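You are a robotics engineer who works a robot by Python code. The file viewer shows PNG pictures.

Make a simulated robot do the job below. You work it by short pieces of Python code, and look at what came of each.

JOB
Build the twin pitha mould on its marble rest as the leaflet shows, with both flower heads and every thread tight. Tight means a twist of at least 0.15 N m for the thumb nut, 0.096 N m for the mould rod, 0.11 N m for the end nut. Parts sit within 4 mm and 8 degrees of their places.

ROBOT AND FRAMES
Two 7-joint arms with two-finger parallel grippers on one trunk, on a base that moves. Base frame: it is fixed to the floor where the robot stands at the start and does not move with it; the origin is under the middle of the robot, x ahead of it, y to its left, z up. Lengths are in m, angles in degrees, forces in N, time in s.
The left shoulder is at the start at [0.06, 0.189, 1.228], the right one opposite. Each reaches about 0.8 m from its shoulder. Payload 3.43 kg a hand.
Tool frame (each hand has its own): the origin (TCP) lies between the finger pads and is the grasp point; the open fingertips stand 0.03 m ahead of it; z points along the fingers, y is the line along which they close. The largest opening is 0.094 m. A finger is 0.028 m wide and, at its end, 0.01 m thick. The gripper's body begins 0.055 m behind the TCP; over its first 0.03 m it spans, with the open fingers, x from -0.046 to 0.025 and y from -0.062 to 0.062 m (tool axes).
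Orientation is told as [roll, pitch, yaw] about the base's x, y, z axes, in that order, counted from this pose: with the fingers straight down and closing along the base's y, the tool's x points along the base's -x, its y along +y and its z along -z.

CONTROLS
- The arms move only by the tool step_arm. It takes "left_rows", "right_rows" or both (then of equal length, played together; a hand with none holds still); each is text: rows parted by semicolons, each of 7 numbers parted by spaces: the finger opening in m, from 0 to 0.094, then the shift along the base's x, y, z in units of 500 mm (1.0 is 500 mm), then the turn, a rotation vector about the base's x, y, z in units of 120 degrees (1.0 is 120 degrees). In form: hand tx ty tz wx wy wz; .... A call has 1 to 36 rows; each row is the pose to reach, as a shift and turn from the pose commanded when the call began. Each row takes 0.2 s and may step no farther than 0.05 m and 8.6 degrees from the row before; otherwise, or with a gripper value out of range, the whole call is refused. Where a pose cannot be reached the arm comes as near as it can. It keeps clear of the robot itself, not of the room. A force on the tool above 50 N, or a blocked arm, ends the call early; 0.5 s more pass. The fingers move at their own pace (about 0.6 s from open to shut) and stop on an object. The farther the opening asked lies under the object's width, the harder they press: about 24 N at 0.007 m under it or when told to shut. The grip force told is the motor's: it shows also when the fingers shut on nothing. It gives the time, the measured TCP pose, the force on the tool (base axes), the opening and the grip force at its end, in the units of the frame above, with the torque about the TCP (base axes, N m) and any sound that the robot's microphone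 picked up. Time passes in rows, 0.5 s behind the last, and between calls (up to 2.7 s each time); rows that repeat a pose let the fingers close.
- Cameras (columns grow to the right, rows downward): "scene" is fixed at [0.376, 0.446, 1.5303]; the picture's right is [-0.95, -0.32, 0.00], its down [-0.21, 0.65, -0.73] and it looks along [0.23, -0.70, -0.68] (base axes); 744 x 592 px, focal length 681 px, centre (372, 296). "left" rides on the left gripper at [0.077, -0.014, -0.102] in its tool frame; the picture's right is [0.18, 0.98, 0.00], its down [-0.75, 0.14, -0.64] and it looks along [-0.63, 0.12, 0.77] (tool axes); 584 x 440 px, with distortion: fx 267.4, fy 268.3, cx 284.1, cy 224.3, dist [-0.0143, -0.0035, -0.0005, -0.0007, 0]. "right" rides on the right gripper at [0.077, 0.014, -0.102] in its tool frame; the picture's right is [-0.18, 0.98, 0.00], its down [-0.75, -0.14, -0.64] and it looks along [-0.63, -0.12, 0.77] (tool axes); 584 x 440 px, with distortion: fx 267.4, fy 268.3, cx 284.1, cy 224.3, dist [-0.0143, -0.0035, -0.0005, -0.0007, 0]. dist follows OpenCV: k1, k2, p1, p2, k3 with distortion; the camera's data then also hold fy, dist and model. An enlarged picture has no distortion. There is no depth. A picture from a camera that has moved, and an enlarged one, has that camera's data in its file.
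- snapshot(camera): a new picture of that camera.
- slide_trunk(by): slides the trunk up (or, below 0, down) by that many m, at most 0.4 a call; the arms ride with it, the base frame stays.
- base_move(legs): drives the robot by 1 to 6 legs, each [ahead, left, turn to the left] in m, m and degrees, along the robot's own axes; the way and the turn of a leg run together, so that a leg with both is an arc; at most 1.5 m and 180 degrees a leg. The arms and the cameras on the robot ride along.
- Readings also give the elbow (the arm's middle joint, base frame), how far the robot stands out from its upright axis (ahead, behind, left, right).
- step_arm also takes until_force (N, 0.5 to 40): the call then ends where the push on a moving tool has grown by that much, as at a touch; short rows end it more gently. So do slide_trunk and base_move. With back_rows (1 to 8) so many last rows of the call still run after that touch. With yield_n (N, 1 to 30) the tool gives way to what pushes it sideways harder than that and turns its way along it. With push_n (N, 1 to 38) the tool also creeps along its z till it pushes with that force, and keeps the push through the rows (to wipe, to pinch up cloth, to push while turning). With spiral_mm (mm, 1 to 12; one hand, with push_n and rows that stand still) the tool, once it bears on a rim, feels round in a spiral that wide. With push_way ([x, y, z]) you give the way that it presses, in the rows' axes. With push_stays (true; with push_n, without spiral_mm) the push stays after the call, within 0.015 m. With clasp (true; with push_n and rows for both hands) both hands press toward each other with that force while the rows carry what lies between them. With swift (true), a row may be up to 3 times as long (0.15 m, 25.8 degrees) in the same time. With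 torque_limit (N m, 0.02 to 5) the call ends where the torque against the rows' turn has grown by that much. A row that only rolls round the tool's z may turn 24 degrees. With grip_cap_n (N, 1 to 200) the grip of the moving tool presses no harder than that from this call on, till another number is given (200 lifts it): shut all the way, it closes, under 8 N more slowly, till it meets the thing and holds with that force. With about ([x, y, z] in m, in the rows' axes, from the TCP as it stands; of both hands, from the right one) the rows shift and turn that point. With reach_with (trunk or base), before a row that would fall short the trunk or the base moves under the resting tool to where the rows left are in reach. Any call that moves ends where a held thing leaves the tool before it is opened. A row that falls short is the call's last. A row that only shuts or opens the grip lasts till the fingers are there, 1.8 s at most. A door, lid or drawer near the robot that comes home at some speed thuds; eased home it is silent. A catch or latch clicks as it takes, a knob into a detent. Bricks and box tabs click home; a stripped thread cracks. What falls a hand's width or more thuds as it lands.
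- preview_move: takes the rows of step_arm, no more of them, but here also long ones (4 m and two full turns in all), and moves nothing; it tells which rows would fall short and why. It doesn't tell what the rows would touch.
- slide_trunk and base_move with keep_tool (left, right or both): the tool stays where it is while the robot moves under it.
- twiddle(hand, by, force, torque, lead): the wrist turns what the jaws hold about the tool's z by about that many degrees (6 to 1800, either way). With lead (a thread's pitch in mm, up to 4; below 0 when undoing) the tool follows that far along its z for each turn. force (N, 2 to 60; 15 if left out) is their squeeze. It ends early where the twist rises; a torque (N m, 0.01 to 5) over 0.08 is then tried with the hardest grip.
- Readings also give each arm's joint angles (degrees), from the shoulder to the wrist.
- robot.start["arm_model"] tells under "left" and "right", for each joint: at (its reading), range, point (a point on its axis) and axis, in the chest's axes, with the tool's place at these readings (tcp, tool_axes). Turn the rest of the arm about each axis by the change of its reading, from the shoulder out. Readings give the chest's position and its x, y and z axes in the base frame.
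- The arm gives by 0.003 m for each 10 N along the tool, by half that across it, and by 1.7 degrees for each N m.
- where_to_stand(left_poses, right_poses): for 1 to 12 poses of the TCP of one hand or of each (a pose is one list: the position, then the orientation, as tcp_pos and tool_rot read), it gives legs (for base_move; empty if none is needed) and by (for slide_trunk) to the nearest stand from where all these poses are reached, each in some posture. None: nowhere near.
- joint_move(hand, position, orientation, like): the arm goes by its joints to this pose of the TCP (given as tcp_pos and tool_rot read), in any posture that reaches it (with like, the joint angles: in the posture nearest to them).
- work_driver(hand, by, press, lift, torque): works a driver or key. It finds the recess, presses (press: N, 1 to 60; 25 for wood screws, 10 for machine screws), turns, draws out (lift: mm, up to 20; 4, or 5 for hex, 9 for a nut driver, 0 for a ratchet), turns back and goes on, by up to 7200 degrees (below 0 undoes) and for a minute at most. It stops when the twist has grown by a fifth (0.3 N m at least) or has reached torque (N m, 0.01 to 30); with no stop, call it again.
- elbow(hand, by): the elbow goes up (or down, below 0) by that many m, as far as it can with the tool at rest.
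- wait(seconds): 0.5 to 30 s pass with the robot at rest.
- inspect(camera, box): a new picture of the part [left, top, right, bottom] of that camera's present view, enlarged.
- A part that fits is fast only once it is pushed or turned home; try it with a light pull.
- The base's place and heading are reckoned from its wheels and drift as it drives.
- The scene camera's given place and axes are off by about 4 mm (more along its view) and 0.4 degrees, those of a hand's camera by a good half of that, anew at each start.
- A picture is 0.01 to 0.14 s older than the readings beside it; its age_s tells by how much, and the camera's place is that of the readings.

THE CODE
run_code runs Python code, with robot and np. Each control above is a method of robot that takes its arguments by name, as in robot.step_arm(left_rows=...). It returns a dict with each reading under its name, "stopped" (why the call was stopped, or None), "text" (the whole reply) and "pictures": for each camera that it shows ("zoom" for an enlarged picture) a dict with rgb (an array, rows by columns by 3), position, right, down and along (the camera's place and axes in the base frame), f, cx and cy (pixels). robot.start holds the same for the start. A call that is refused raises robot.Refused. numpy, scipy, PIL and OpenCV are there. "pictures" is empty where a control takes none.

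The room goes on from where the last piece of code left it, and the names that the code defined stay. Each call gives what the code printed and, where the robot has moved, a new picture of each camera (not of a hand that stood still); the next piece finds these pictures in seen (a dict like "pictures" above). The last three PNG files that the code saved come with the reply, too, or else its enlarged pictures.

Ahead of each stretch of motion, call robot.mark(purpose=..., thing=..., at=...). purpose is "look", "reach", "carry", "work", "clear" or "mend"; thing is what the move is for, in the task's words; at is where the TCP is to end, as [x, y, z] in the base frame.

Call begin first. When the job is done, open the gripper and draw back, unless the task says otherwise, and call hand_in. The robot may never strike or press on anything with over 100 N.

Request:
begin()

```text
The code runs in /workdir/runs/start0.
t: 0.0
left_tcp_pos: [0.3472, -0.0511, 1.0422]
left_tool_rot: [0.2, 0.0, 0.0]
left_force: [0.1, 0.3, -0.3]
left_ft_torque: [0.01, -0.02, 0.02]
left_gripper_width: 0.0941
left_grasp_force: 0.1
left_joint angles: [-39.8, 30.2, 9.3, 110.9, 0.0, 29.6, 39.7]
left_elbow: [0.2202, 0.0573, 1.4648]
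right_tcp_pos: [0.3128, -0.3981, 1.0103]
right_tool_rot: [0.2, 0.0, 0.0]
right_force: [0.3, -0.2, 0.2]
right_ft_torque: [0.01, 0.04, -0.01]
right_gripper_width: 0.0939
right_grasp_force: 0.0
right_joint angles: [39.7, 22.2, 24.7, 112.8, 0.0, 20.3, -39.7]
right_elbow: [0.2128, -0.3168, 1.4618]
trunk travel left (down, up): [-0.8, 0.19]
robot x, y, heading: [0.0008, -0.0004, 0.1]
stands out: [0.402, 0.23, 0.28, 0.461]
chest position: [0.003, -0.0006, 1.2275]
chest axes: [[1.0, 0.0, -0.0012], [0.0, 1.0, 0.0014], [0.0012, -0.0014, 1.0]]
at 0 s; pictures: scene, right, left
```

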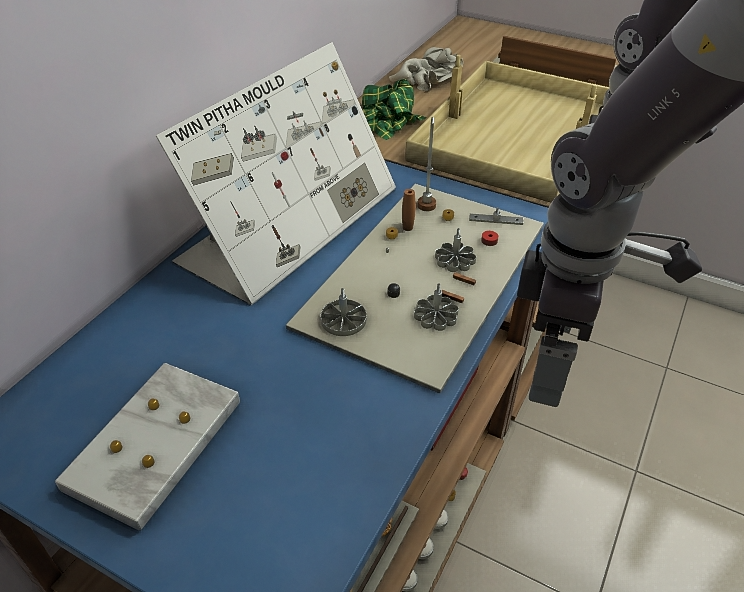

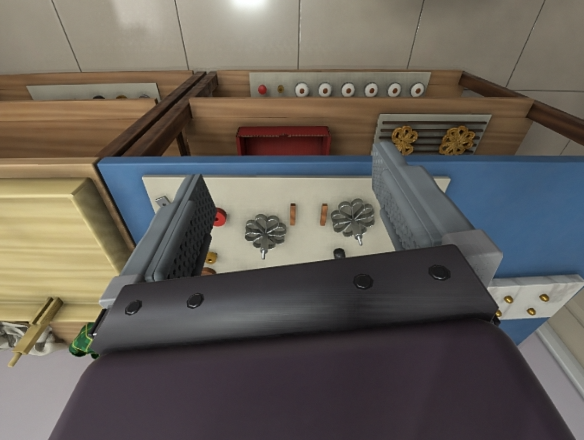

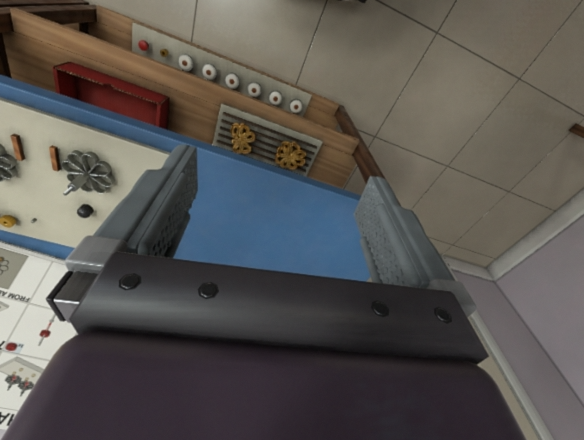

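```python
from PIL import Image
import json
print(robot.start.keys())
print(robot.start["arm_model"])
def zoom(cam, box, name):
    r = robot.inspect(camera=cam, box=box)
    p = r["pictures"]["zoom"]
    Image.fromarray(p["rgb"]).save(name)
    return p
z1 = zoom("scene",[150,30,410,310],"leaf.png")
print(z1["rgb"].shape, {k:v for k,v in z1.items() if k!='rgb'})
z2 = zoom("scene",[280,100,560,400],"tray.png")
z3 = zoom("scene",[40,350,260,540],"rest.png")
```

```text
dict_keys(['stopped', 'text', 't', 'left_tcp_pos', 'left_tool_rot', 'left_force', 'left_ft_torque', 'left_gripper_width', 'left_grasp_force', 'left_joint angles', 'left_elbow', 'right_tcp_pos', 'right_tool_rot', 'right_force', 'right_ft_torque', 'right_gripper_width', 'right_grasp_force', 'right_joint angles', 'right_elbow', 'trunk travel left (down, up)', 'robot x, y, heading', 'stands out', 'chest position', 'chest axes', 'pictures', 'arm_model'])
{'left': {'at': [-39.76, 30.24, 9.31, 110.85, 0.02, 29.58, 39.74], 'range': [[-129.0, 129.0], [-18.0, 155.0], [-26.0, 95.0], [2.0, 147.0], [-164.0, 164.0], [-115.0, 55.0], [-172.0, 172.0]], 'point': [[0.0587, 0.1904, -0.0998], [0.0585, 0.1905, 0.0002], [0.1198, 0.1396, 0.1375], [0.218, 0.058, 0.2381], [0.2741, 0.0113, 0.1801], [0.3441, -0.0471, 0.0203], [0.3442, -0.0472, -0.0497]], 'axis': [[-0.0012, 0.0014, 1.0], [0.6396, 0.7687, -0.0003], [0.6396, 0.7687, -0.0003], [0.6396, 0.7687, -0.0003], [-0.3807, 0.3171, 0.8686], [0.6394, 0.7689, -0.0005], [-0.0013, 0.0018, 1.0]], 'slides': [False, False, False, False, False, False, False], 'tcp': [0.3444, -0.0474, -0.1847], 'tool_axes': [[-1.0, 0.0001, -0.0013], [0.0001, 1.0, -0.0018], [0.0013, -0.0018, -1.0]]}, 'right': {'at': [39.71, 22.22, 24.72, 112.78, -0.04, 20.26, -39.68], 'range': [[-129.0, 129.0], [-18.0, 155.0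], [-26.0, 95.0], [2.0, 147.0], [-164.0, 164.0], [-115.0, 55.0], [-172.0, 172.0]], 'point': [[0.0587, -0.1873, -0.0993], [0.0585, -0.1871, 0.0007], [0.1045, -0.2253, 0.1478], [0.2119, -0.3144, 0.2311], [0.2601, -0.3545, 0.1621], [0.3093, -0.3954, -0.0104], [0.3094, -0.3955, -0.0804]], 'axis': [[0.0012, -0.0014, -1.0], [0.639, 0.7692, -0.0003], [0.639, 0.7692, -0.0003], [0.639, 0.7692, -0.0003], [0.2677, -0.2227, -0.9374], [0.6385, 0.7696, -0.0005], [0.0012, -0.0017, -1.0]], 'slides': [False, False, False, False, False, False, False], 'tcp': [0.3096, -0.3958, -0.2154], 'tool_axes': [[-1.0, 0.0, -0.0012], [0.0, 1.0, -0.0017], [0.0012, -0.0017, -1.0]]}}
(592, 744, 3) {'position': array([0.376 , 0.446 , 1.5303]), 'right': array([-0.9489, -0.3156,  0.    ]), 'down': array([-0.2146,  0.6452, -0.7333]), 'along': array([ 0.2314, -0.6958, -0.6799]), 'f': 1439.3, 'cx': 566.5, 'cy': 562.4, 'age_s': 0.032}
at 0 s; pictures: leaf.png, tray.png, rest.png
```

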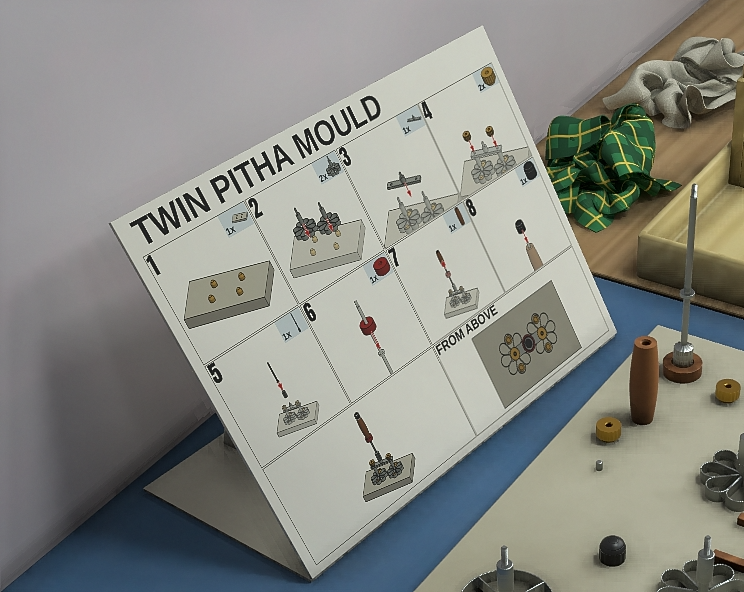

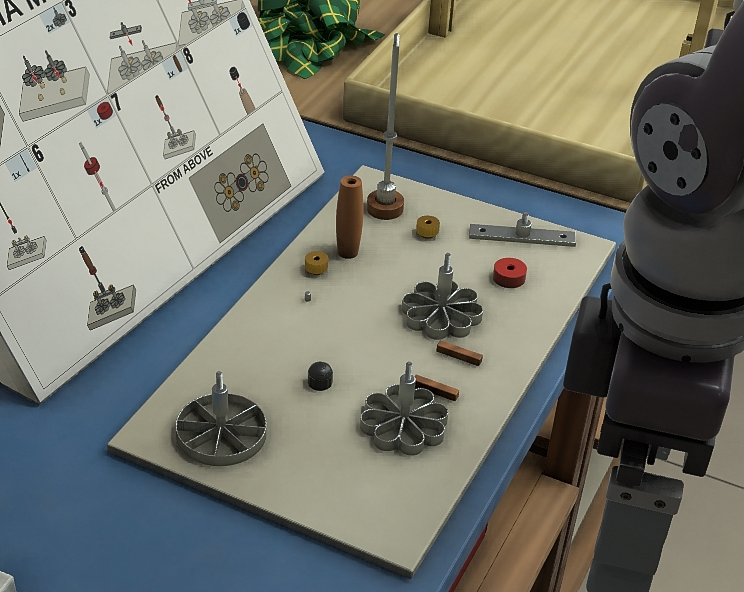

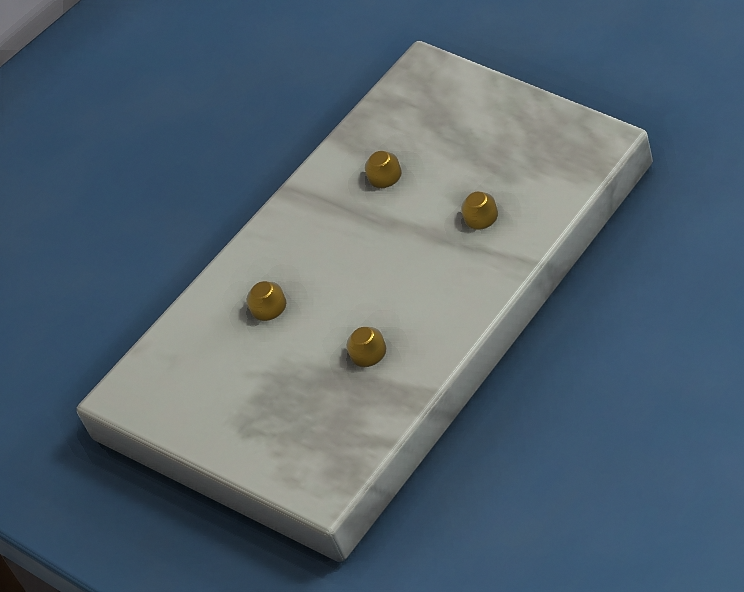

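```python
zoom("scene",[165,95,285,200],"a.png")
zoom("scene",[255,55,375,160],"b.png")
zoom("scene",[200,140,320,245],"c.png")
```

```text
at 0 s; pictures: a.png, b.png, c.png
```

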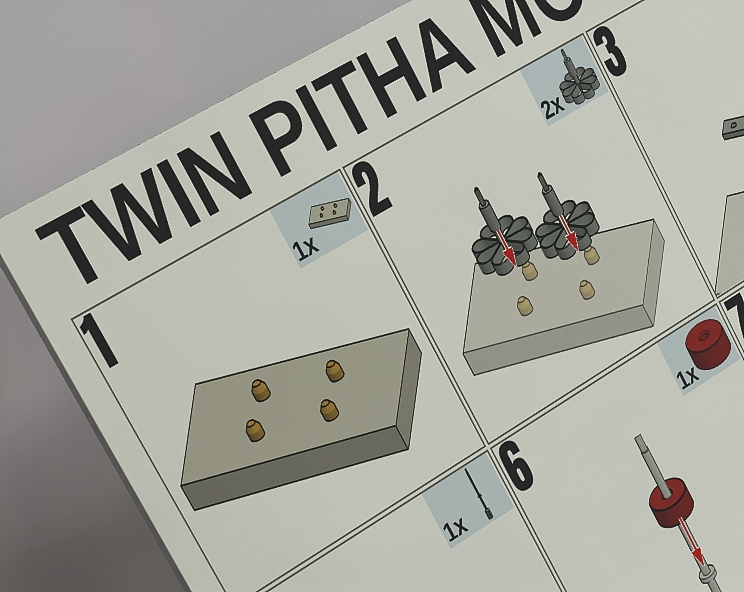

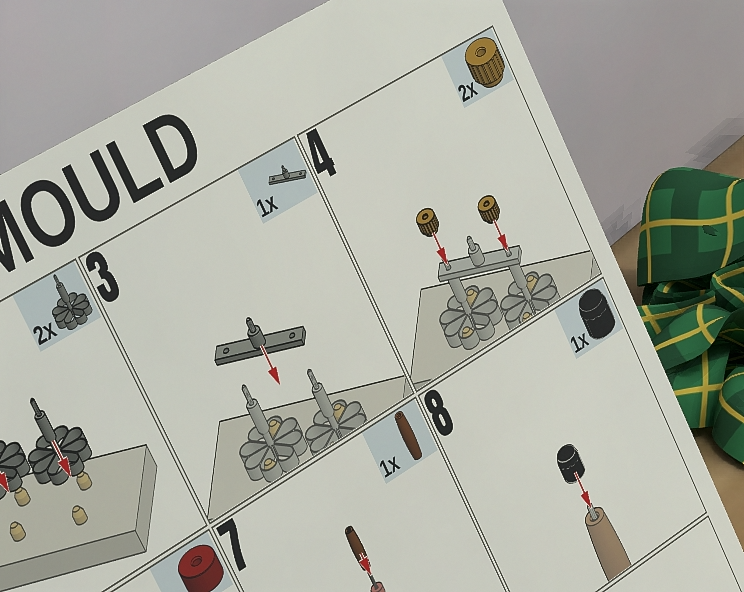

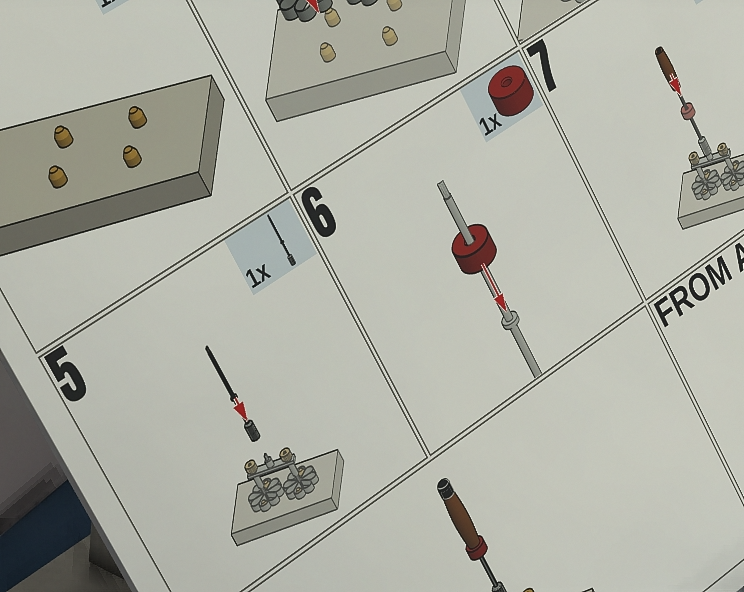

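```python
zoom("scene",[285,105,385,190],"a.png")
zoom("scene",[305,145,395,225],"b.png")
zoom("scene",[245,205,335,285],"c.png")
```

```text
at 0 s; pictures: a.png, b.png, c.png
```

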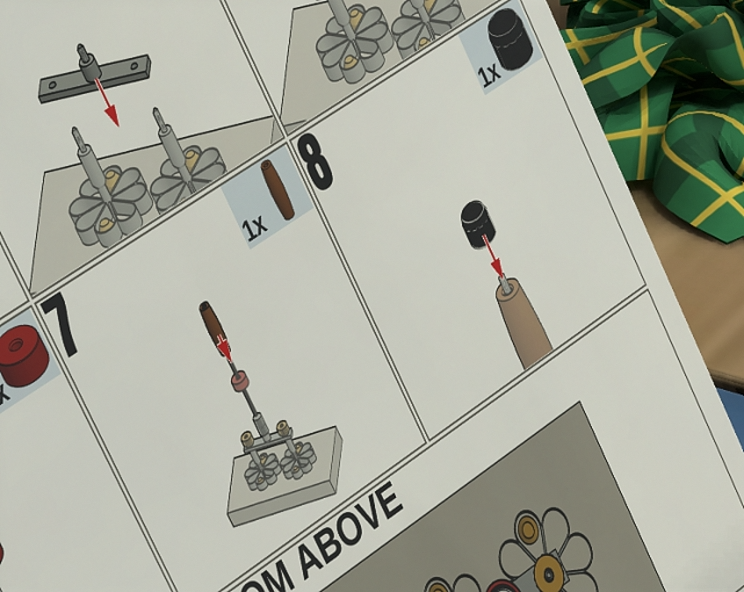

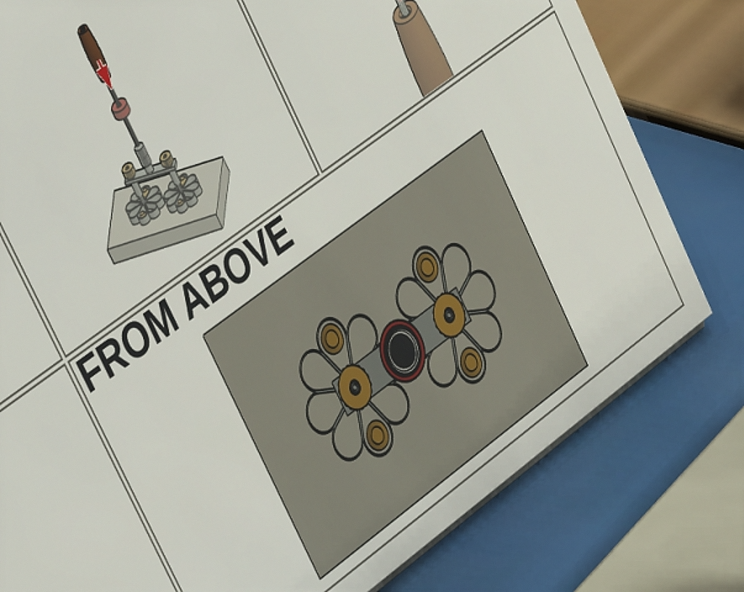

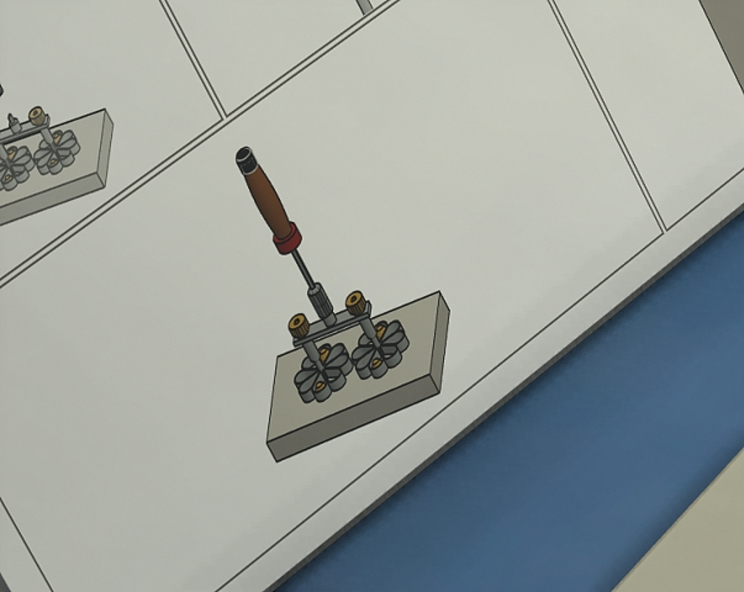

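```python
zoom("scene",[375,110,495,245],"a.png")
zoom("scene",[425,195,535,290],"b.png")
zoom("scene",[375,245,485,340],"c.png")
```

```text
at 0 s; pictures: a.png, b.png, c.png
```

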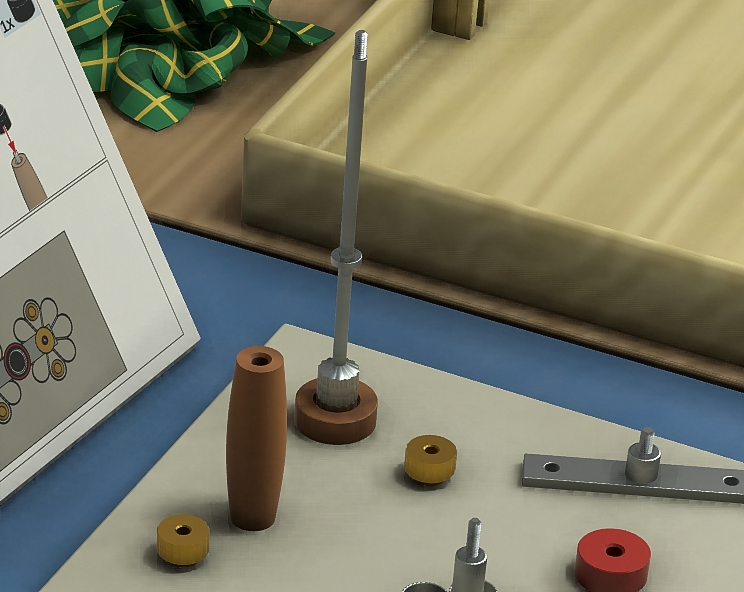

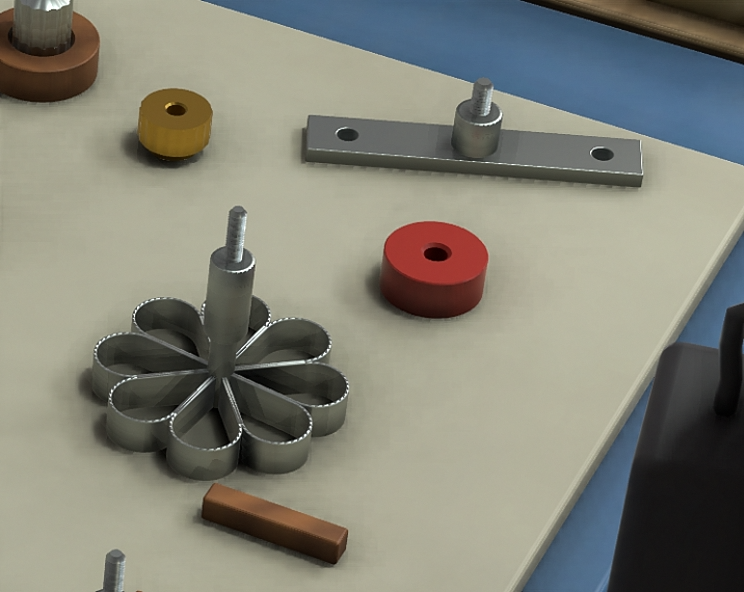

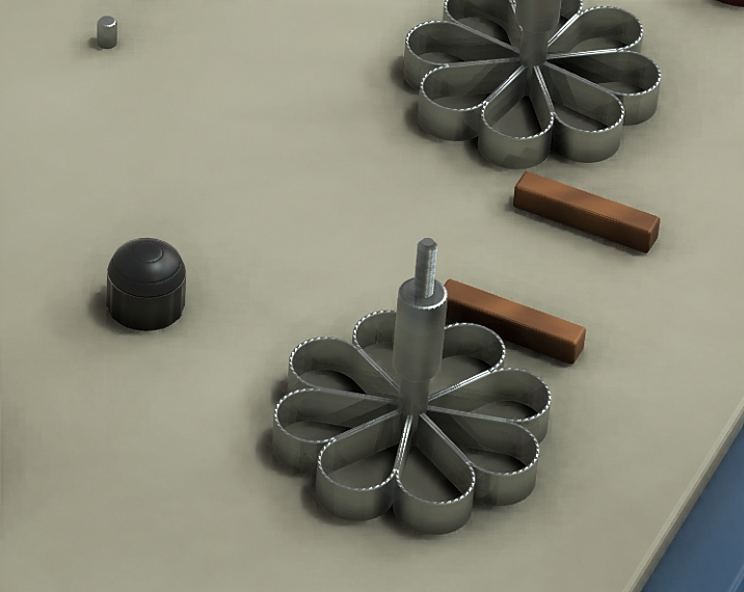

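```python
zoom("right",[130,160,290,290],"a.png")
zoom("right",[270,165,420,280],"b.png")
zoom("left",[0,110,150,250],"c.png")
```

```text
at 0 s; pictures: a.png, b.png, c.png
```

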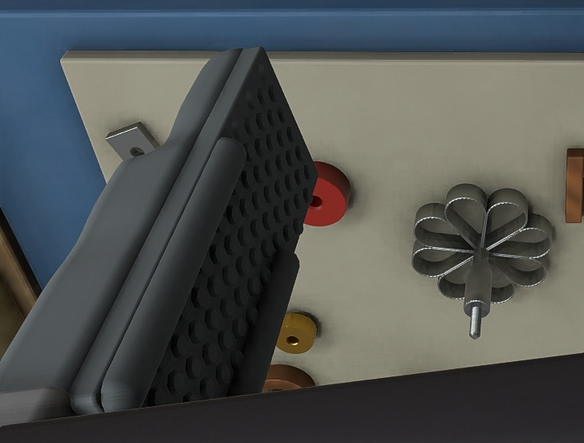

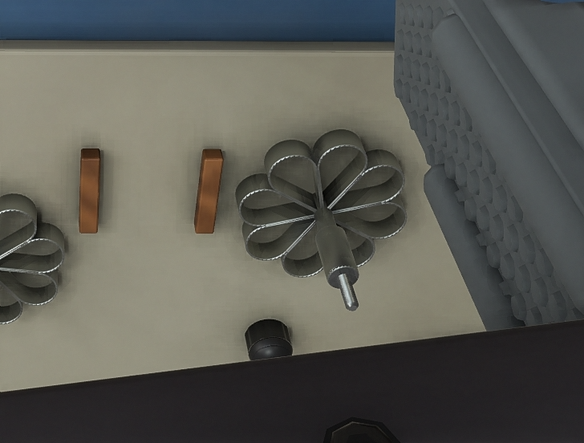

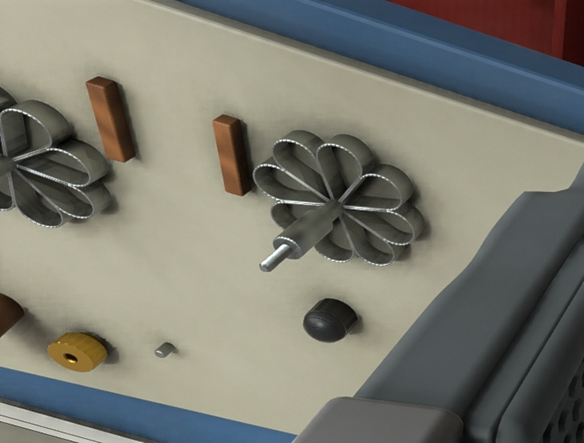

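```python
import cv2
from scipy.spatial.transform import Rotation as Rot
np.set_printoptions(precision=4, suppress=True, linewidth=160)
P0 = robot.start["pictures"]
for k,p in P0.items(): print(k, {a:b for a,b in p.items() if a!='rgb'})
def ray(p,u,v):
    if 'dist' in p and p['dist'] is not None and np.any(p['dist']):
        K=np.array([[p['f'],0,p['cx']],[0,p.get('fy',p['f']),p['cy']],[0,0,1.]])
        x,y=cv2.undistortPoints(np.array([[[u,v]]],float),K,np.array(p['dist'],float))[0,0]
    else:
        x=(u-p['cx'])/p['f']; y=(v-p['cy'])/p.get('fy',p['f'])
    d=np.array(p['along'])+x*np.array(p['right'])+y*np.array(p['down'])
    return np.array(p['position'],float), d/np.linalg.norm(d)
def onz(p,u,v,z):
    o,d=ray(p,u,v); return o+d*(z-o[2])/d[2]
def proj(p,X):
    X=np.atleast_2d(np.array(X,float))-np.array(p['position'])
    c=np.stack([X@np.array(p['right']),X@np.array(p['down']),X@np.array(p['along'])],1)
    if 'dist' in p and p['dist'] is not None and np.any(p['dist']):
        K=np.array([[p['f'],0,p['cx']],[0,p.get('fy',p['f']),p['cy']],[0,0,1.]])
        uv=cv2.projectPoints(c,np.zeros(3),np.zeros(3),K,np.array(p['dist'],float))[0][:,0]
    else:
        uv=np.stack([p['f']*c[:,0]/c[:,2]+p['cx'],p.get('fy',p['f'])*c[:,1]/c[:,2]+p['cy']],1)
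    return uv if len(uv)>1 else uv[0]
def tri(obs):
    A=np.zeros((3,3));b=np.zeros(3);R=[]
    for p,u,v in obs:
        o,d=ray(p,u,v);M=np.eye(3)-np.outer(d,d);A+=M;b+=M@o;R.append((o,M))
    X=np.linalg.solve(A,b)
    return X,[round(float(np.linalg.norm(M@(X-o)))*1000,2) for o,M in R]
Z={}
def zoom(cam, box, name, save=True):
    r = robot.inspect(camera=cam, box=[float(b) if b!=int(b) else int(b) for b in box])
    p = r["pictures"]["zoom"]; Z[name]=p
    if save: Image.fromarray(p["rgb"]).save(name+".png")
    return p
sa=zoom("scene",[375,110,495,245],"sa",False)
sb=zoom("scene",[425,195,535,290],"sb",False)
sc=zoom("scene",[375,245,485,340],"sc",False)
sr=zoom("scene",[40,350,260,540],"sr",False)
st=zoom("scene",[280,100,560,400],"st",False)
ra=zoom("right",[130,160,290,290],"ra",False)
rb=zoom("right",[270,165,420,280],"rb",False)
lc=zoom("left",[0,110,150,250],"lc",False)
print({a:b for a,b in lc.items() if a!='rgb'})
print("flowerA tip",tri([(sc,427,243),(rb,352,305),(lc,265,266)]))
print("flowerA tip hands",tri([(rb,352,305),(lc,265,266)]))
print("flowerB tip",tri([(sb,237,211),(ra,475,334)]))
print("nut1",tri([(sa,183,529),(lc,70,356)]))
print("nut2",tri([(sb,175,109),(ra,293,340)]))
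print("peg",tri([(sc,107,21),(lc,160,353)]))
print("red",tri([(sb,437,252),(ra,317,202)]))
print("yoke hole",tri([(sb,602,154),(ra,137,152)]))
print("tray corner",tri([(st,615,241),(ra,62,59)]))
zoom("right",[480,255,584,340],"rr")
```

```text
scene {'position': array([0.376 , 0.446 , 1.5303]), 'right': array([-0.9489, -0.3156,  0.    ]), 'down': array([-0.2146,  0.6452, -0.7333]), 'along': array([ 0.2314, -0.6958, -0.6799]), 'f': 680.7, 'cx': 372.0, 'cy': 296.0, 'age_s': 0.032}
right {'position': array([ 0.2348, -0.3833,  1.112 ]), 'right': array([0.1828, 0.9831, 0.0006]), 'down': array([ 0.7538, -0.1407,  0.6418]), 'along': array([ 0.631 , -0.1169, -0.7669]), 'f': 267.4, 'cx': 284.1, 'cy': 224.3, 'fy': 268.3, 'dist': array([-0.0143, -0.0035, -0.0005, -0.0007,  0.    ]), 'model': 'radial', 'age_s': 0.026}
left {'position': array([ 0.2705, -0.0641,  1.1431]), 'right': array([-0.1844,  0.9828, -0.001 ]), 'down': array([0.7537, 0.1421, 0.6417]), 'along': array([ 0.6308,  0.1176, -0.7669]), 'f': 267.4, 'cx': 284.1, 'cy': 224.3, 'fy': 268.3, 'dist': array([-0.0143, -0.0035, -0.0005, -0.0007,  0.    ]), 'model': 'radial', 'age_s': 0.036}
{'position': array([ 0.2705, -0.0641,  1.1431]), 'right': array([-0.1844,  0.9828, -0.001 ]), 'down': array([0.7537, 0.1421, 0.6417]), 'along': array([ 0.6308,  0.1176, -0.7669]), 'f': 829.1, 'cx': 951.2, 'cy': 361.3, 'age_s': 0.036}
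flowerA tip (array([ 0.5236, -0.3236,  0.8349]), [0.46, 2.49, 2.12])
flowerA tip hands (array([ 0.5229, -0.3234,  0.8354]), [2.28, 2.28])
flowerB tip (array([ 0.5268, -0.47  ,  0.8327]), [1.37, 1.37])
nut1 (array([ 0.6501, -0.4919,  0.7865]), [1.22, 1.22])
nut2 (array([ 0.5677, -0.5832,  0.78  ]), [0.96, 0.96])
peg (array([ 0.6447, -0.4482,  0.7805]), [1.17, 1.17])
red (array([ 0.4792, -0.5379,  0.7807]), [1.3, 1.3])
yoke hole (array([ 0.4432, -0.6144,  0.7703]), [1.23, 1.23])
tray corner (array([ 0.3949, -0.627 ,  0.766 ]), [2.39, 2.39])
at 0 s; pictures: rr.png
```

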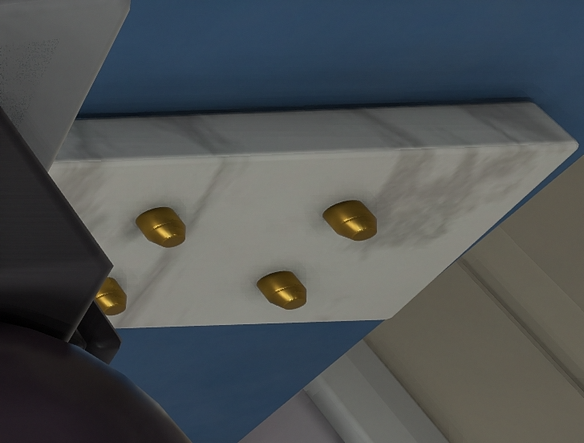

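```python
rr=Z['rr']
print("pin near-left",tri([(sr,367,335),(rr,363,232)]))
print("pin far-left",tri([(sr,265,289),(rr,293,302)]))
print("pin near-right",tri([(sr,479,199),(rr,173,240)]))
print("pin far-right",tri([(sr,382,158),(rr,117,308)]))
print("corner near-left",tri([(sr,335,533),(rr,577,145)]))
print("corner far-left",tri([(sr,78,408),(rr,392,317)]))
for n,uv in dict(a=(335,533),b=(78,408),c=(418,41),d=(647,130)).items(): print(n,onz(sr,*uv,0.78))
zt=0.767
for n,(p,u,v) in dict(rodbase=(sa,336,420),handle=(sa,253,517),nutA=(sa,183,555),nutB=(sa,431,474),endnut=(sc,146,305),red=(sb,434,288),yL=(sb,347,146),yR=(sb,602,166),wheel=(st,221,436),barA=(sc,585,220),barB=(sc,512,330)).items():
    print(n,onz(p,u,v,zt))
def height(p,u,v,xy):
    o,d=ray(p,u,v); t=((np.array(xy)-o[:2])@d[:2])/(d[:2]@d[:2]); return o+t*d
rb_=onz(sa,336,420,zt)
for n,uv in dict(tip=(361,33),sh=(360,58),collar=(346,256),sock_top=(339,370),ring=(337,398)).items(): print(n,height(sa,*uv,rb_[:2]))
hb=onz(sa,253,517,zt); print('handle top',height(sa,260,359,hb[:2]))
def size(p,X,px): return px*((np.array(X)-p['position'])@p['along'])/p['f']
print('nut d',size(sb,[0.5677,-0.5832,0.78],73),'red d',size(sb,[0.4792,-0.5379,0.7807],105),'hole',size(sb,[0.4792,-0.5379,0.7807],27),'stem',size(sc,[0.5236,-0.3236,0.82],49),'stud',size(sc,[0.5236,-0.3236,0.83],20),'flower',size(sc,[0.5236,-0.3236,0.78],278))
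print('endnut',size(sc,onz(sc,146,305,zt),78),'pin',size(sr,onz(sr,367,350,0.785),39),'boss',size(sb,[0.47,-0.62,0.78],47))
```

```text
pin near-left (array([0.7987, 0.0688, 0.7956]), [0.75, 0.75])
pin far-left (array([0.8508, 0.0627, 0.7955]), [0.8, 0.8])
pin near-right (array([ 0.7901, -0.0057,  0.7959]), [0.79, 0.79])
pin far-right (array([ 0.841 , -0.0115,  0.7963]), [1.09, 1.09])
corner near-left (array([0.7701, 0.1429, 0.783 ]), [0.02, 0.02])
corner far-left (array([0.8965, 0.1292, 0.7835]), [1.05, 1.05])
a [0.7717 0.1417 0.78  ]
b [0.9001 0.127  0.78  ]
c [ 0.8738 -0.0887  0.78  ]
d [ 0.7474 -0.0744  0.78  ]
rodbase [ 0.6163 -0.6107  0.767 ]
handle [ 0.6313 -0.5318  0.767 ]
nutA [ 0.6516 -0.4976  0.767 ]
nutB [ 0.5673 -0.5851  0.767 ]
endnut [ 0.6032 -0.3512  0.767 ]
red [ 0.4796 -0.5405  0.767 ]
yL [ 0.518  -0.6004  0.767 ]
yR [ 0.4433 -0.6147  0.767 ]
wheel [ 0.6604 -0.2657  0.767 ]
barA [ 0.5002 -0.4214  0.767 ]
barB [ 0.5088 -0.3724  0.767 ]
tip [ 0.6166 -0.6106  0.9533]
sh [ 0.6163 -0.6107  0.9424]
collar [ 0.6167 -0.6106  0.8506]
sock_top [ 0.6164 -0.6107  0.7933]
ring [ 0.6165 -0.6106  0.7786]
handle top [ 0.6313 -0.5318  0.8466]
nut d 0.021865165090403333 red d 0.03015105011668749 hole 0.007753127172862498 stem 0.012158173831357111 stud 0.004930465052686169 flower 0.07076127828669762
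endnut 0.02070890384011929 pin 0.01595097603336402 boss 0.014110784373305672
at 0 s; pictures: none, as the robot has not moved
```

```python
S=P0['scene']
for uv in [(345,592),(400,500),(470,370),(505,300),(0,502),(100,592),(0,395),(200,232),(545,207),(385,163)]:
    print(uv,onz(S,*uv,0.76))
R_=P0['right']
for uv in [(97,158),(300,157),(580,157),(135,245)]: print(uv,onz(R_,*uv,0.76))
def ws(**k):
    try:
        r=robot.where_to_stand(**k); print(r['text'])
    except Exception as e: print('ERR',e)
restp=[[0.825,0.066,0.83,0,0,0],[0.815,-0.009,0.83,0,0,0],[0.82,0.029,1.02,0,0,0]]
tray=[[0.616,-0.611,0.93,0,0,0],[0.651,-0.495,0.79,0,0,0],[0.5675,-0.584,0.79,0,0,0],[0.48,-0.607,0.79,0,0,0],[0.5236,-0.3236,0.82,0,0,0]]
ws(right_poses=restp)
ws(left_poses=restp)
ws(right_poses=tray)
ws(right_poses=restp+tray)
ws(left_poses=restp,right_poses=tray)
```

```text
(345, 592) [0.5115 0.1354 0.76  ]
(400, 500) [0.4856 0.0047 0.76  ]
(470, 370) [ 0.4485 -0.2345  0.76  ]
(505, 300) [ 0.4264 -0.4025  0.76  ]
(0, 502) [0.9611 0.1658 0.76  ]
(100, 592) [0.7749 0.223  0.76  ]
(0, 395) [1.0799 0.0254 0.76  ]
(200, 232) [ 0.9955 -0.4072  0.76  ]
(545, 207) [ 0.4001 -0.6888  0.76  ]
(385, 163) [ 0.7423 -0.7424  0.76  ]
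(97, 158) [ 0.3543 -0.6775  0.76  ]
(300, 157) [ 0.4065 -0.392   0.76  ]
(580, 157) [0.4787 0.0093 0.76  ]
(135, 245) [ 0.5229 -0.716   0.76  ]
legs: [[0.225, 0.15, 0.0], [0.0, 0.0, 60.0]]
by: 0.0
legs: [[0.225, 0.0, 0.0], [0.0, 0.0, -90.0]]
by: 0.0
legs: [[0.15, -0.15, 0.0]]
by: -0.1
legs: None
by: None
legs: None
by: None
at 0 s; pictures: scene
```

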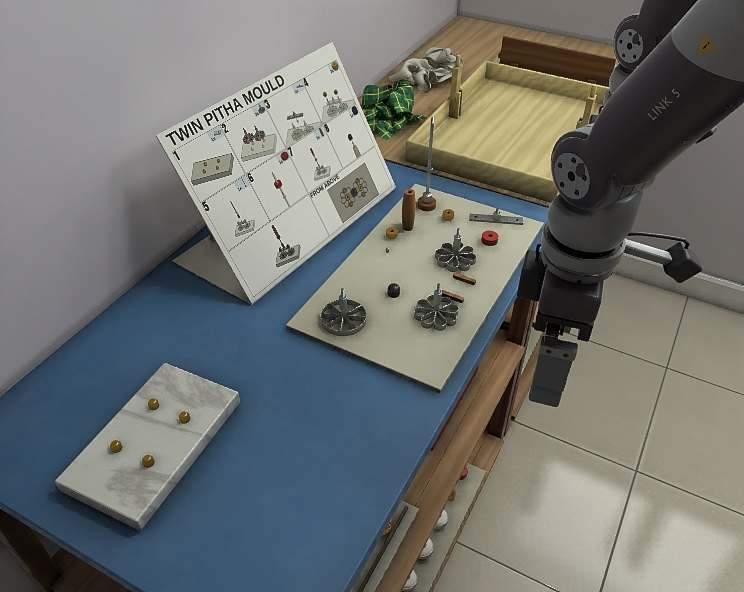

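```python
zoom("left",[270,0,410,60],"lb")
for pose in ([1.0,-0.3,0.83,0,0,0],[0.95,-0.3,0.83,0,0,0],[0.9,-0.3,0.83,0,0,0],[0.85,-0.3,0.83,0,0,0],[0.8,-0.3,0.83,0,0,0]):
    print(pose); ws(right_poses=[pose]); ws(left_poses=[pose])
print('---')
rp=[[0.825,0.066,0.85,0,0,0]]
for y in (0,-60,60):
  for t in ([[0.616,-0.611,0.93,0,0,y]],[[0.5675,-0.584,0.80,0,0,y]],[[0.651,-0.495,0.80,0,0,y]]):
    print(t); ws(right_poses=rp+t); ws(left_poses=rp+t)
```

```text
[1.0, -0.3, 0.83, 0, 0, 0]
legs: None
by: None
legs: None
by: None
[0.95, -0.3, 0.83, 0, 0, 0]
legs: None
by: None
legs: None
by: None
[0.9, -0.3, 0.83, 0, 0, 0]
legs: None
by: None
legs: None
by: None
[0.85, -0.3, 0.83, 0, 0, 0]
legs: [[0.15, -0.225, 0.0], [0.0, 0.0, 60.0]]
by: -0.2
legs: [[0.225, 0.0, 0.0], [0.0, 0.0, -90.0]]
by: -0.2
[0.8, -0.3, 0.83, 0, 0, 0]
legs: [[0.15, -0.15, 0.0], [0.0, 0.0, 60.0]]
by: -0.1
legs: [[0.225, 0.0, 0.0], [0.0, 0.0, -90.0]]
by: -0.1
---
[[0.616, -0.611, 0.93, 0, 0, 0]]
legs: [[0.15, -0.15, 0.0], [0.0, 0.0, 60.0]]
by: -0.1
legs: [[0.15, -0.15, 0.0], [0.0, 0.0, -90.0]]
by: -0.1
[[0.5675, -0.584, 0.8, 0, 0, 0]]
legs: [[0.15, -0.15, 0.0], [0.0, 0.0, 60.0]]
by: -0.1
legs: [[0.225, 0.0, 0.0], [0.0, 0.0, -90.0]]
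by: -0.2
[[0.651, -0.495, 0.8, 0, 0, 0]]
legs: [[0.15, -0.075, 0.0], [0.0, 0.0, 60.0]]
by: -0.2
legs: [[0.225, 0.0, 0.0], [0.0, 0.0, -90.0]]
by: -0.2
[[0.616, -0.611, 0.93, 0, 0, -60]]
legs: [[0.15, -0.15, 0.0], [0.0, 0.0, 60.0]]
by: -0.1
legs: [[0.15, -0.15, 0.0], [0.0, 0.0, -90.0]]
by: -0.1
[[0.5675, -0.584, 0.8, 0, 0, -60]]
legs: [[0.15, -0.15, 0.0], [0.0, 0.0, 60.0]]
by: -0.1
legs: [[0.225, 0.0, 0.0], [0.0, 0.0, -90.0]]
by: -0.2
[[0.651, -0.495, 0.8, 0, 0, -60]]
legs: [[0.15, -0.075, 0.0], [0.0, 0.0, 60.0]]
by: -0.2
legs: [[0.225, 0.0, 0.0], [0.0, 0.0, -90.0]]
by: -0.2
[[0.616, -0.611, 0.93, 0, 0, 60]]
legs: [[0.15, -0.15, 0.0], [0.0, 0.0, 60.0]]
by: -0.1
legs: [[0.15, -0.15, 0.0], [0.0, 0.0, -90.0]]
by: -0.1
[[0.5675, -0.584, 0.8, 0, 0, 60]]
legs: [[0.15, -0.15, 0.0], [0.0, 0.0, 60.0]]
by: -0.1
legs: [[0.225, 0.0, 0.0], [0.0, 0.0, -90.0]]
by: -0.2
[[0.651, -0.495, 0.8, 0, 0, 60]]
legs: [[0.15, -0.075, 0.0], [0.0, 0.0, 60.0]]
by: -0.2
legs: [[0.225, 0.0, 0.0], [0.0, 0.0, -90.0]]
by: -0.2
at 0 s; pictures: scene, lb.png
```

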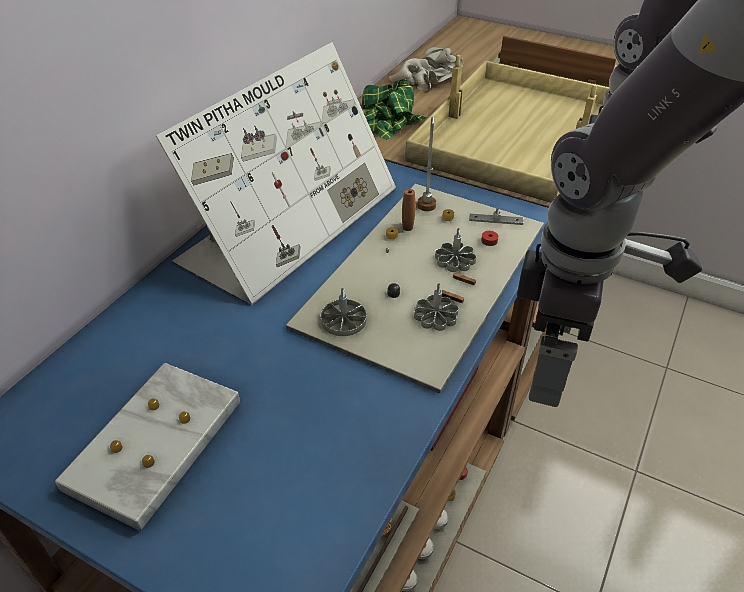

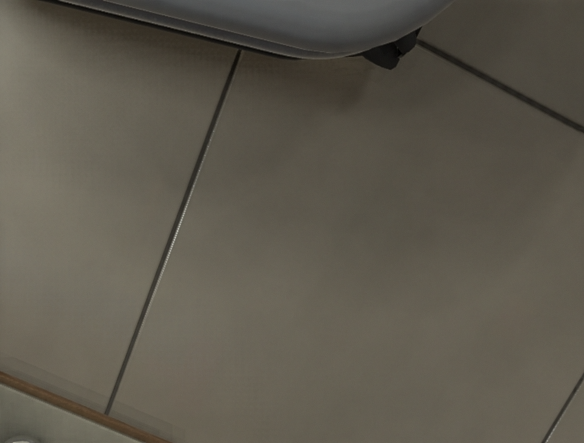

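```python
def zc(cam,u,v,name,k=6,save=True):
    W,H=(744,592) if cam=='scene' else (584,440)
    w,h=W/k,H/k
    l=int(round(min(max(u-w/2,0),W-w)));t=int(round(min(max(v-h/2,0),H-h)))
    return zoom(cam,[l,t,l+int(round(w)),t+int(round(h))],name,save)
for n,(u,v) in dict(s_rest=(150,432),s_fA=(437,305),s_fB=(460,248),s_yoke=(490,222),s_nut=(415,215),s_rodtop=(430,150),s_wheel=(360,305),s_restL=(110,490),s_restR=(195,395)).items():
    zc('scene',u,v,n,6,False)
zoom('scene',[490,190,720,420],'grip')
Image.fromarray(Z['s_rest']['rgb']).save('s_rest.png')
Image.fromarray(Z['s_nut']['rgb']).save('s_nut.png')
# reach map
L1,L2,L3=0.1587,0.1623,0.2727
j2,j3,j4=np.meshgrid(np.arange(-15,153,2.),np.arange(-23,93,2.),np.arange(5,145,2.),indexing='ij')
Ssum=j2+j3+j4; ok=(Ssum>=128)&(Ssum<=290)
a1=np.radians(j2);a2=np.radians(j2+j3+12.2);a3=np.radians(Ssum-7.4)
r=(L1*np.sin(a1)+L2*np.sin(a2)+L3*np.sin(a3))[ok]; z=(L1*np.cos(a1)+L2*np.cos(a2)+L3*np.cos(a3))[ok]-0.205
for zz in np.arange(-0.6,-0.05,0.05):
    m=np.abs(z-zz)<0.003
    if m.any(): print(round(zz,2),round(r[m].min(),3),round(r[m].max(),3))
print(onz(S,251,304,0.76),onz(S,396,188,0.76))
```

```text
-0.6 -0.276 0.445
-0.55 -0.307 0.485
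-0.5 -0.33 0.514
-0.45 -0.344 0.537
-0.4 -0.352 0.549
-0.35 -0.35 0.553
-0.3 -0.137 0.55
-0.25 -0.093 0.539
-0.2 0.131 0.517
-0.15 0.165 0.487
-0.1 0.186 0.437
[ 0.8208 -0.2612  0.76  ] [ 0.6931 -0.6602  0.76  ]
at 0 s; pictures: grip.png, s_rest.png, s_nut.png
```

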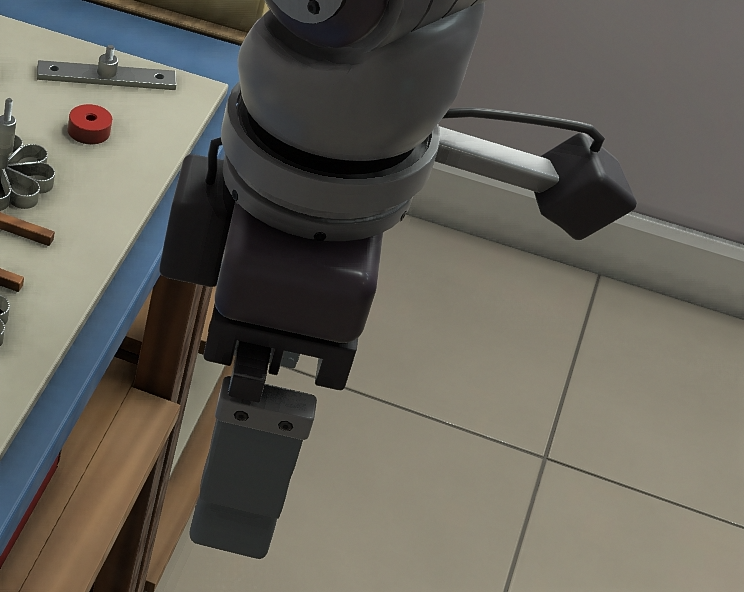

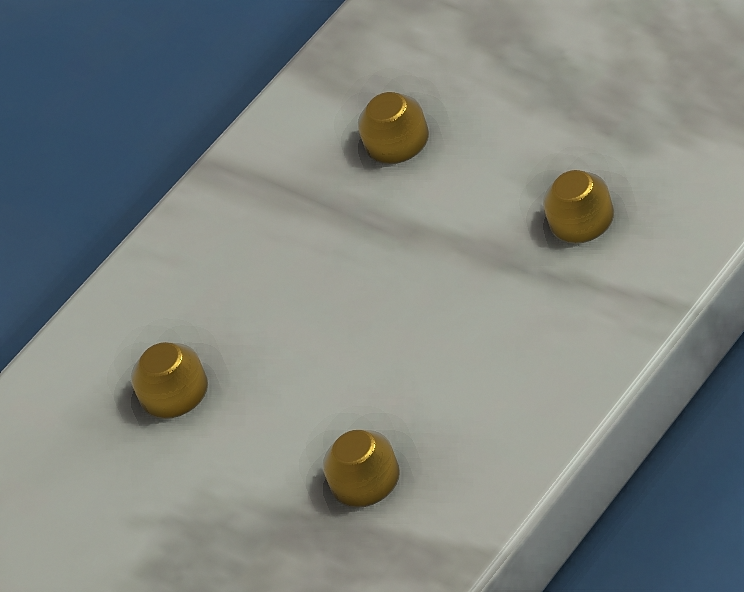

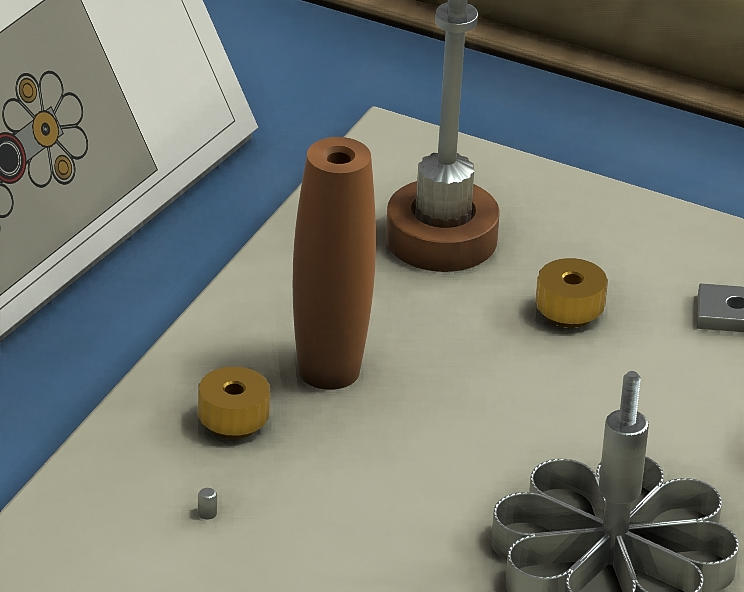

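```python
robot.mark(purpose="reach", thing="flower head", at=[0.136,-0.462,1.04])
r=robot.base_move(legs=[[0.19,0.01,-90]])
print(r['text'])
```

```text
t: 4.2
left_tcp_pos: [0.0408, -0.4527, 1.0414]
left_tool_rot: [0.0, 0.1, -94.7]
left_force: [0.2, -0.8, -0.1]
left_ft_torque: [0.03, 0.0, 0.0]
left_gripper_width: 0.0941
left_grasp_force: 0.0
left_joint angles: [-39.8, 30.2, 9.3, 110.8, 0.0, 29.7, 39.8]
left_elbow: [0.1573, -0.3338, 1.4665]
right_tcp_pos: [-0.3041, -0.3899, 1.0103]
right_tool_rot: [0.2, 0.1, -94.5]
right_force: [-0.1, -0.7, 0.4]
right_ft_torque: [0.0, -0.01, -0.02]
right_gripper_width: 0.0939
right_grasp_force: 0.0
right_joint angles: [39.8, 22.3, 24.7, 112.7, 0.1, 20.4, -39.8]
right_elbow: [-0.2134, -0.2978, 1.4609]
trunk travel left (down, up): [-0.8, 0.19]
robot x, y, heading: [0.1171, -0.1108, -94.5]
stands out: [0.402, 0.253, 0.279, 0.461]
chest position: [0.1172, -0.1135, 1.2282]
chest axes: [[-0.0804, -0.9968, -0.0015], [0.9968, -0.0804, 0.0016], [-0.0017, -0.0013, 1.0]]
at 4 s; pictures: scene, right, left
```

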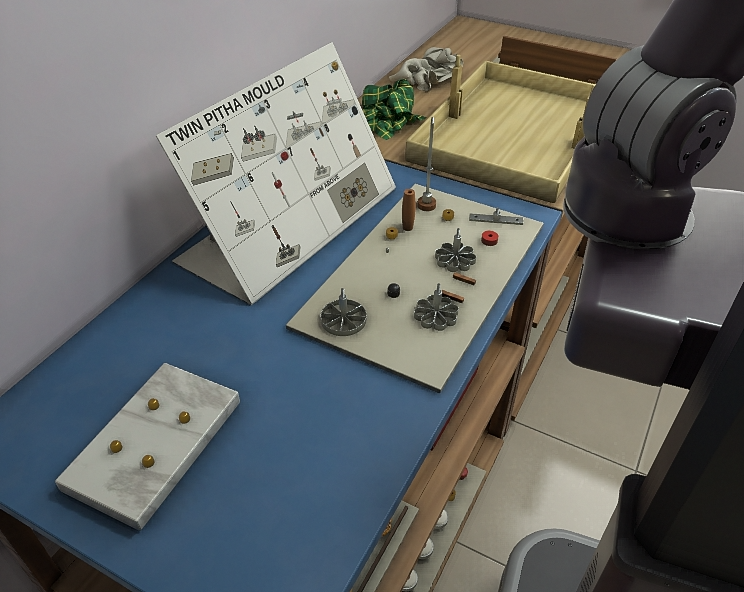

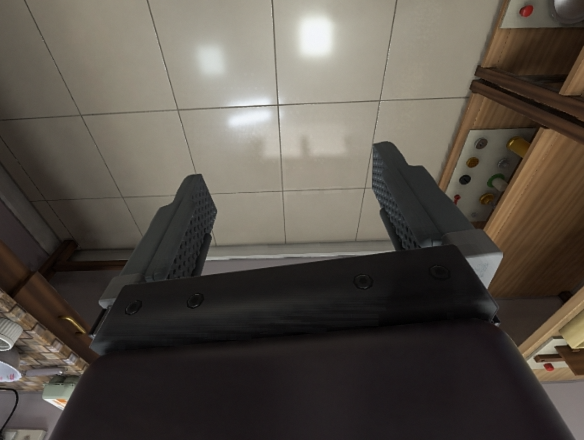

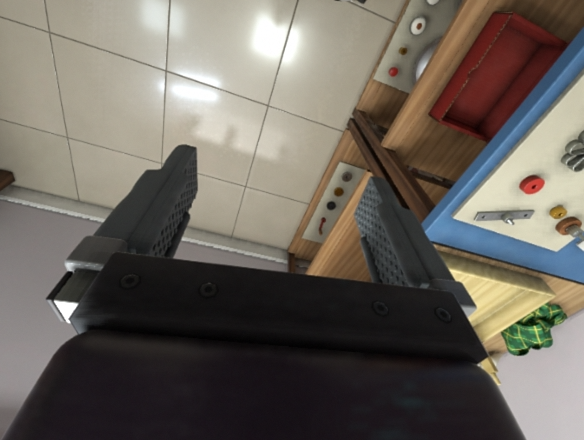

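```python
L=seen['left'];S1=seen['scene']
print(proj(L,[[0.4792,-0.5379,0.7807],[0.4432,-0.6144,0.7703],[0.3949,-0.627,0.766],[0.5677,-0.5832,0.78]]))
l1=zoom('left',[440,130,584,260],'l1')
n=np.array([0.984,-0.179]); e0=np.array([0.4065,-0.392])
for zz in (0.1,0.15,0.2,0.25):
    for uv in [(499,585),(510,552)]:
        X=onz(S1,*uv,zz); print(zz,X,'gap to table edge',(e0-X[:2])@n, 'from centre',(X[:2]-[0.1171,-0.1108])@n)
# lower shelf edge
for zz in (0.1,0.2,0.3):
    X=onz(S1,487,470,zz); print('shelf',zz,X,(e0-X[:2])@n)
print('leg foot',onz(S1,503,438,0.0),(e0-onz(S1,503,438,0.0)[:2])@n)
print('centre',(e0-np.array([0.1171,-0.1108]))@n)
zoom('scene',[400,400,640,592],'gap')
```

```text
[[555.9762 176.5081]
 [501.6202 209.5789]
 [471.0666 211.5002]
 [581.6592 204.5798]]
0.1 [ 0.323  -0.2477  0.1   ] gap to table edge 0.10802076469656827 from centre 0.22708363530343173
0.1 [ 0.3136 -0.328   0.1   ] gap to table edge 0.10285776999697155 from centre 0.23224663000302845
0.15 [ 0.3248 -0.2235  0.15  ] gap to table edge 0.11053748270340008 from centre 0.22456691729659992
0.15 [ 0.3158 -0.3009  0.15  ] gap to table edge 0.10555497442971394 from centre 0.22954942557028604
0.2 [ 0.3267 -0.1992  0.2   ] gap to table edge 0.11305420071023192 from centre 0.22205019928976807
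0.2 [ 0.318  -0.2738  0.2   ] gap to table edge 0.1082521788624563 from centre 0.22685222113754366
0.25 [ 0.3285 -0.175   0.25  ] gap to table edge 0.11557091871706378 from centre 0.2195334812829362
0.25 [ 0.3202 -0.2468  0.25  ] gap to table edge 0.1109493832951987 from centre 0.22415501670480126
shelf 0.1 [ 0.4028 -0.5174  0.1   ] -0.018770007878457378
shelf 0.2 [ 0.4009 -0.45    0.2   ] -0.004871943984277346
shelf 0.3 [ 0.399  -0.3827  0.3   ] 0.009026119909902736
leg foot [ 0.3834 -0.6967 -0.    ] -0.03180078115643393
centre 0.3351044
at 4 s; pictures: l1.png, gap.png
```

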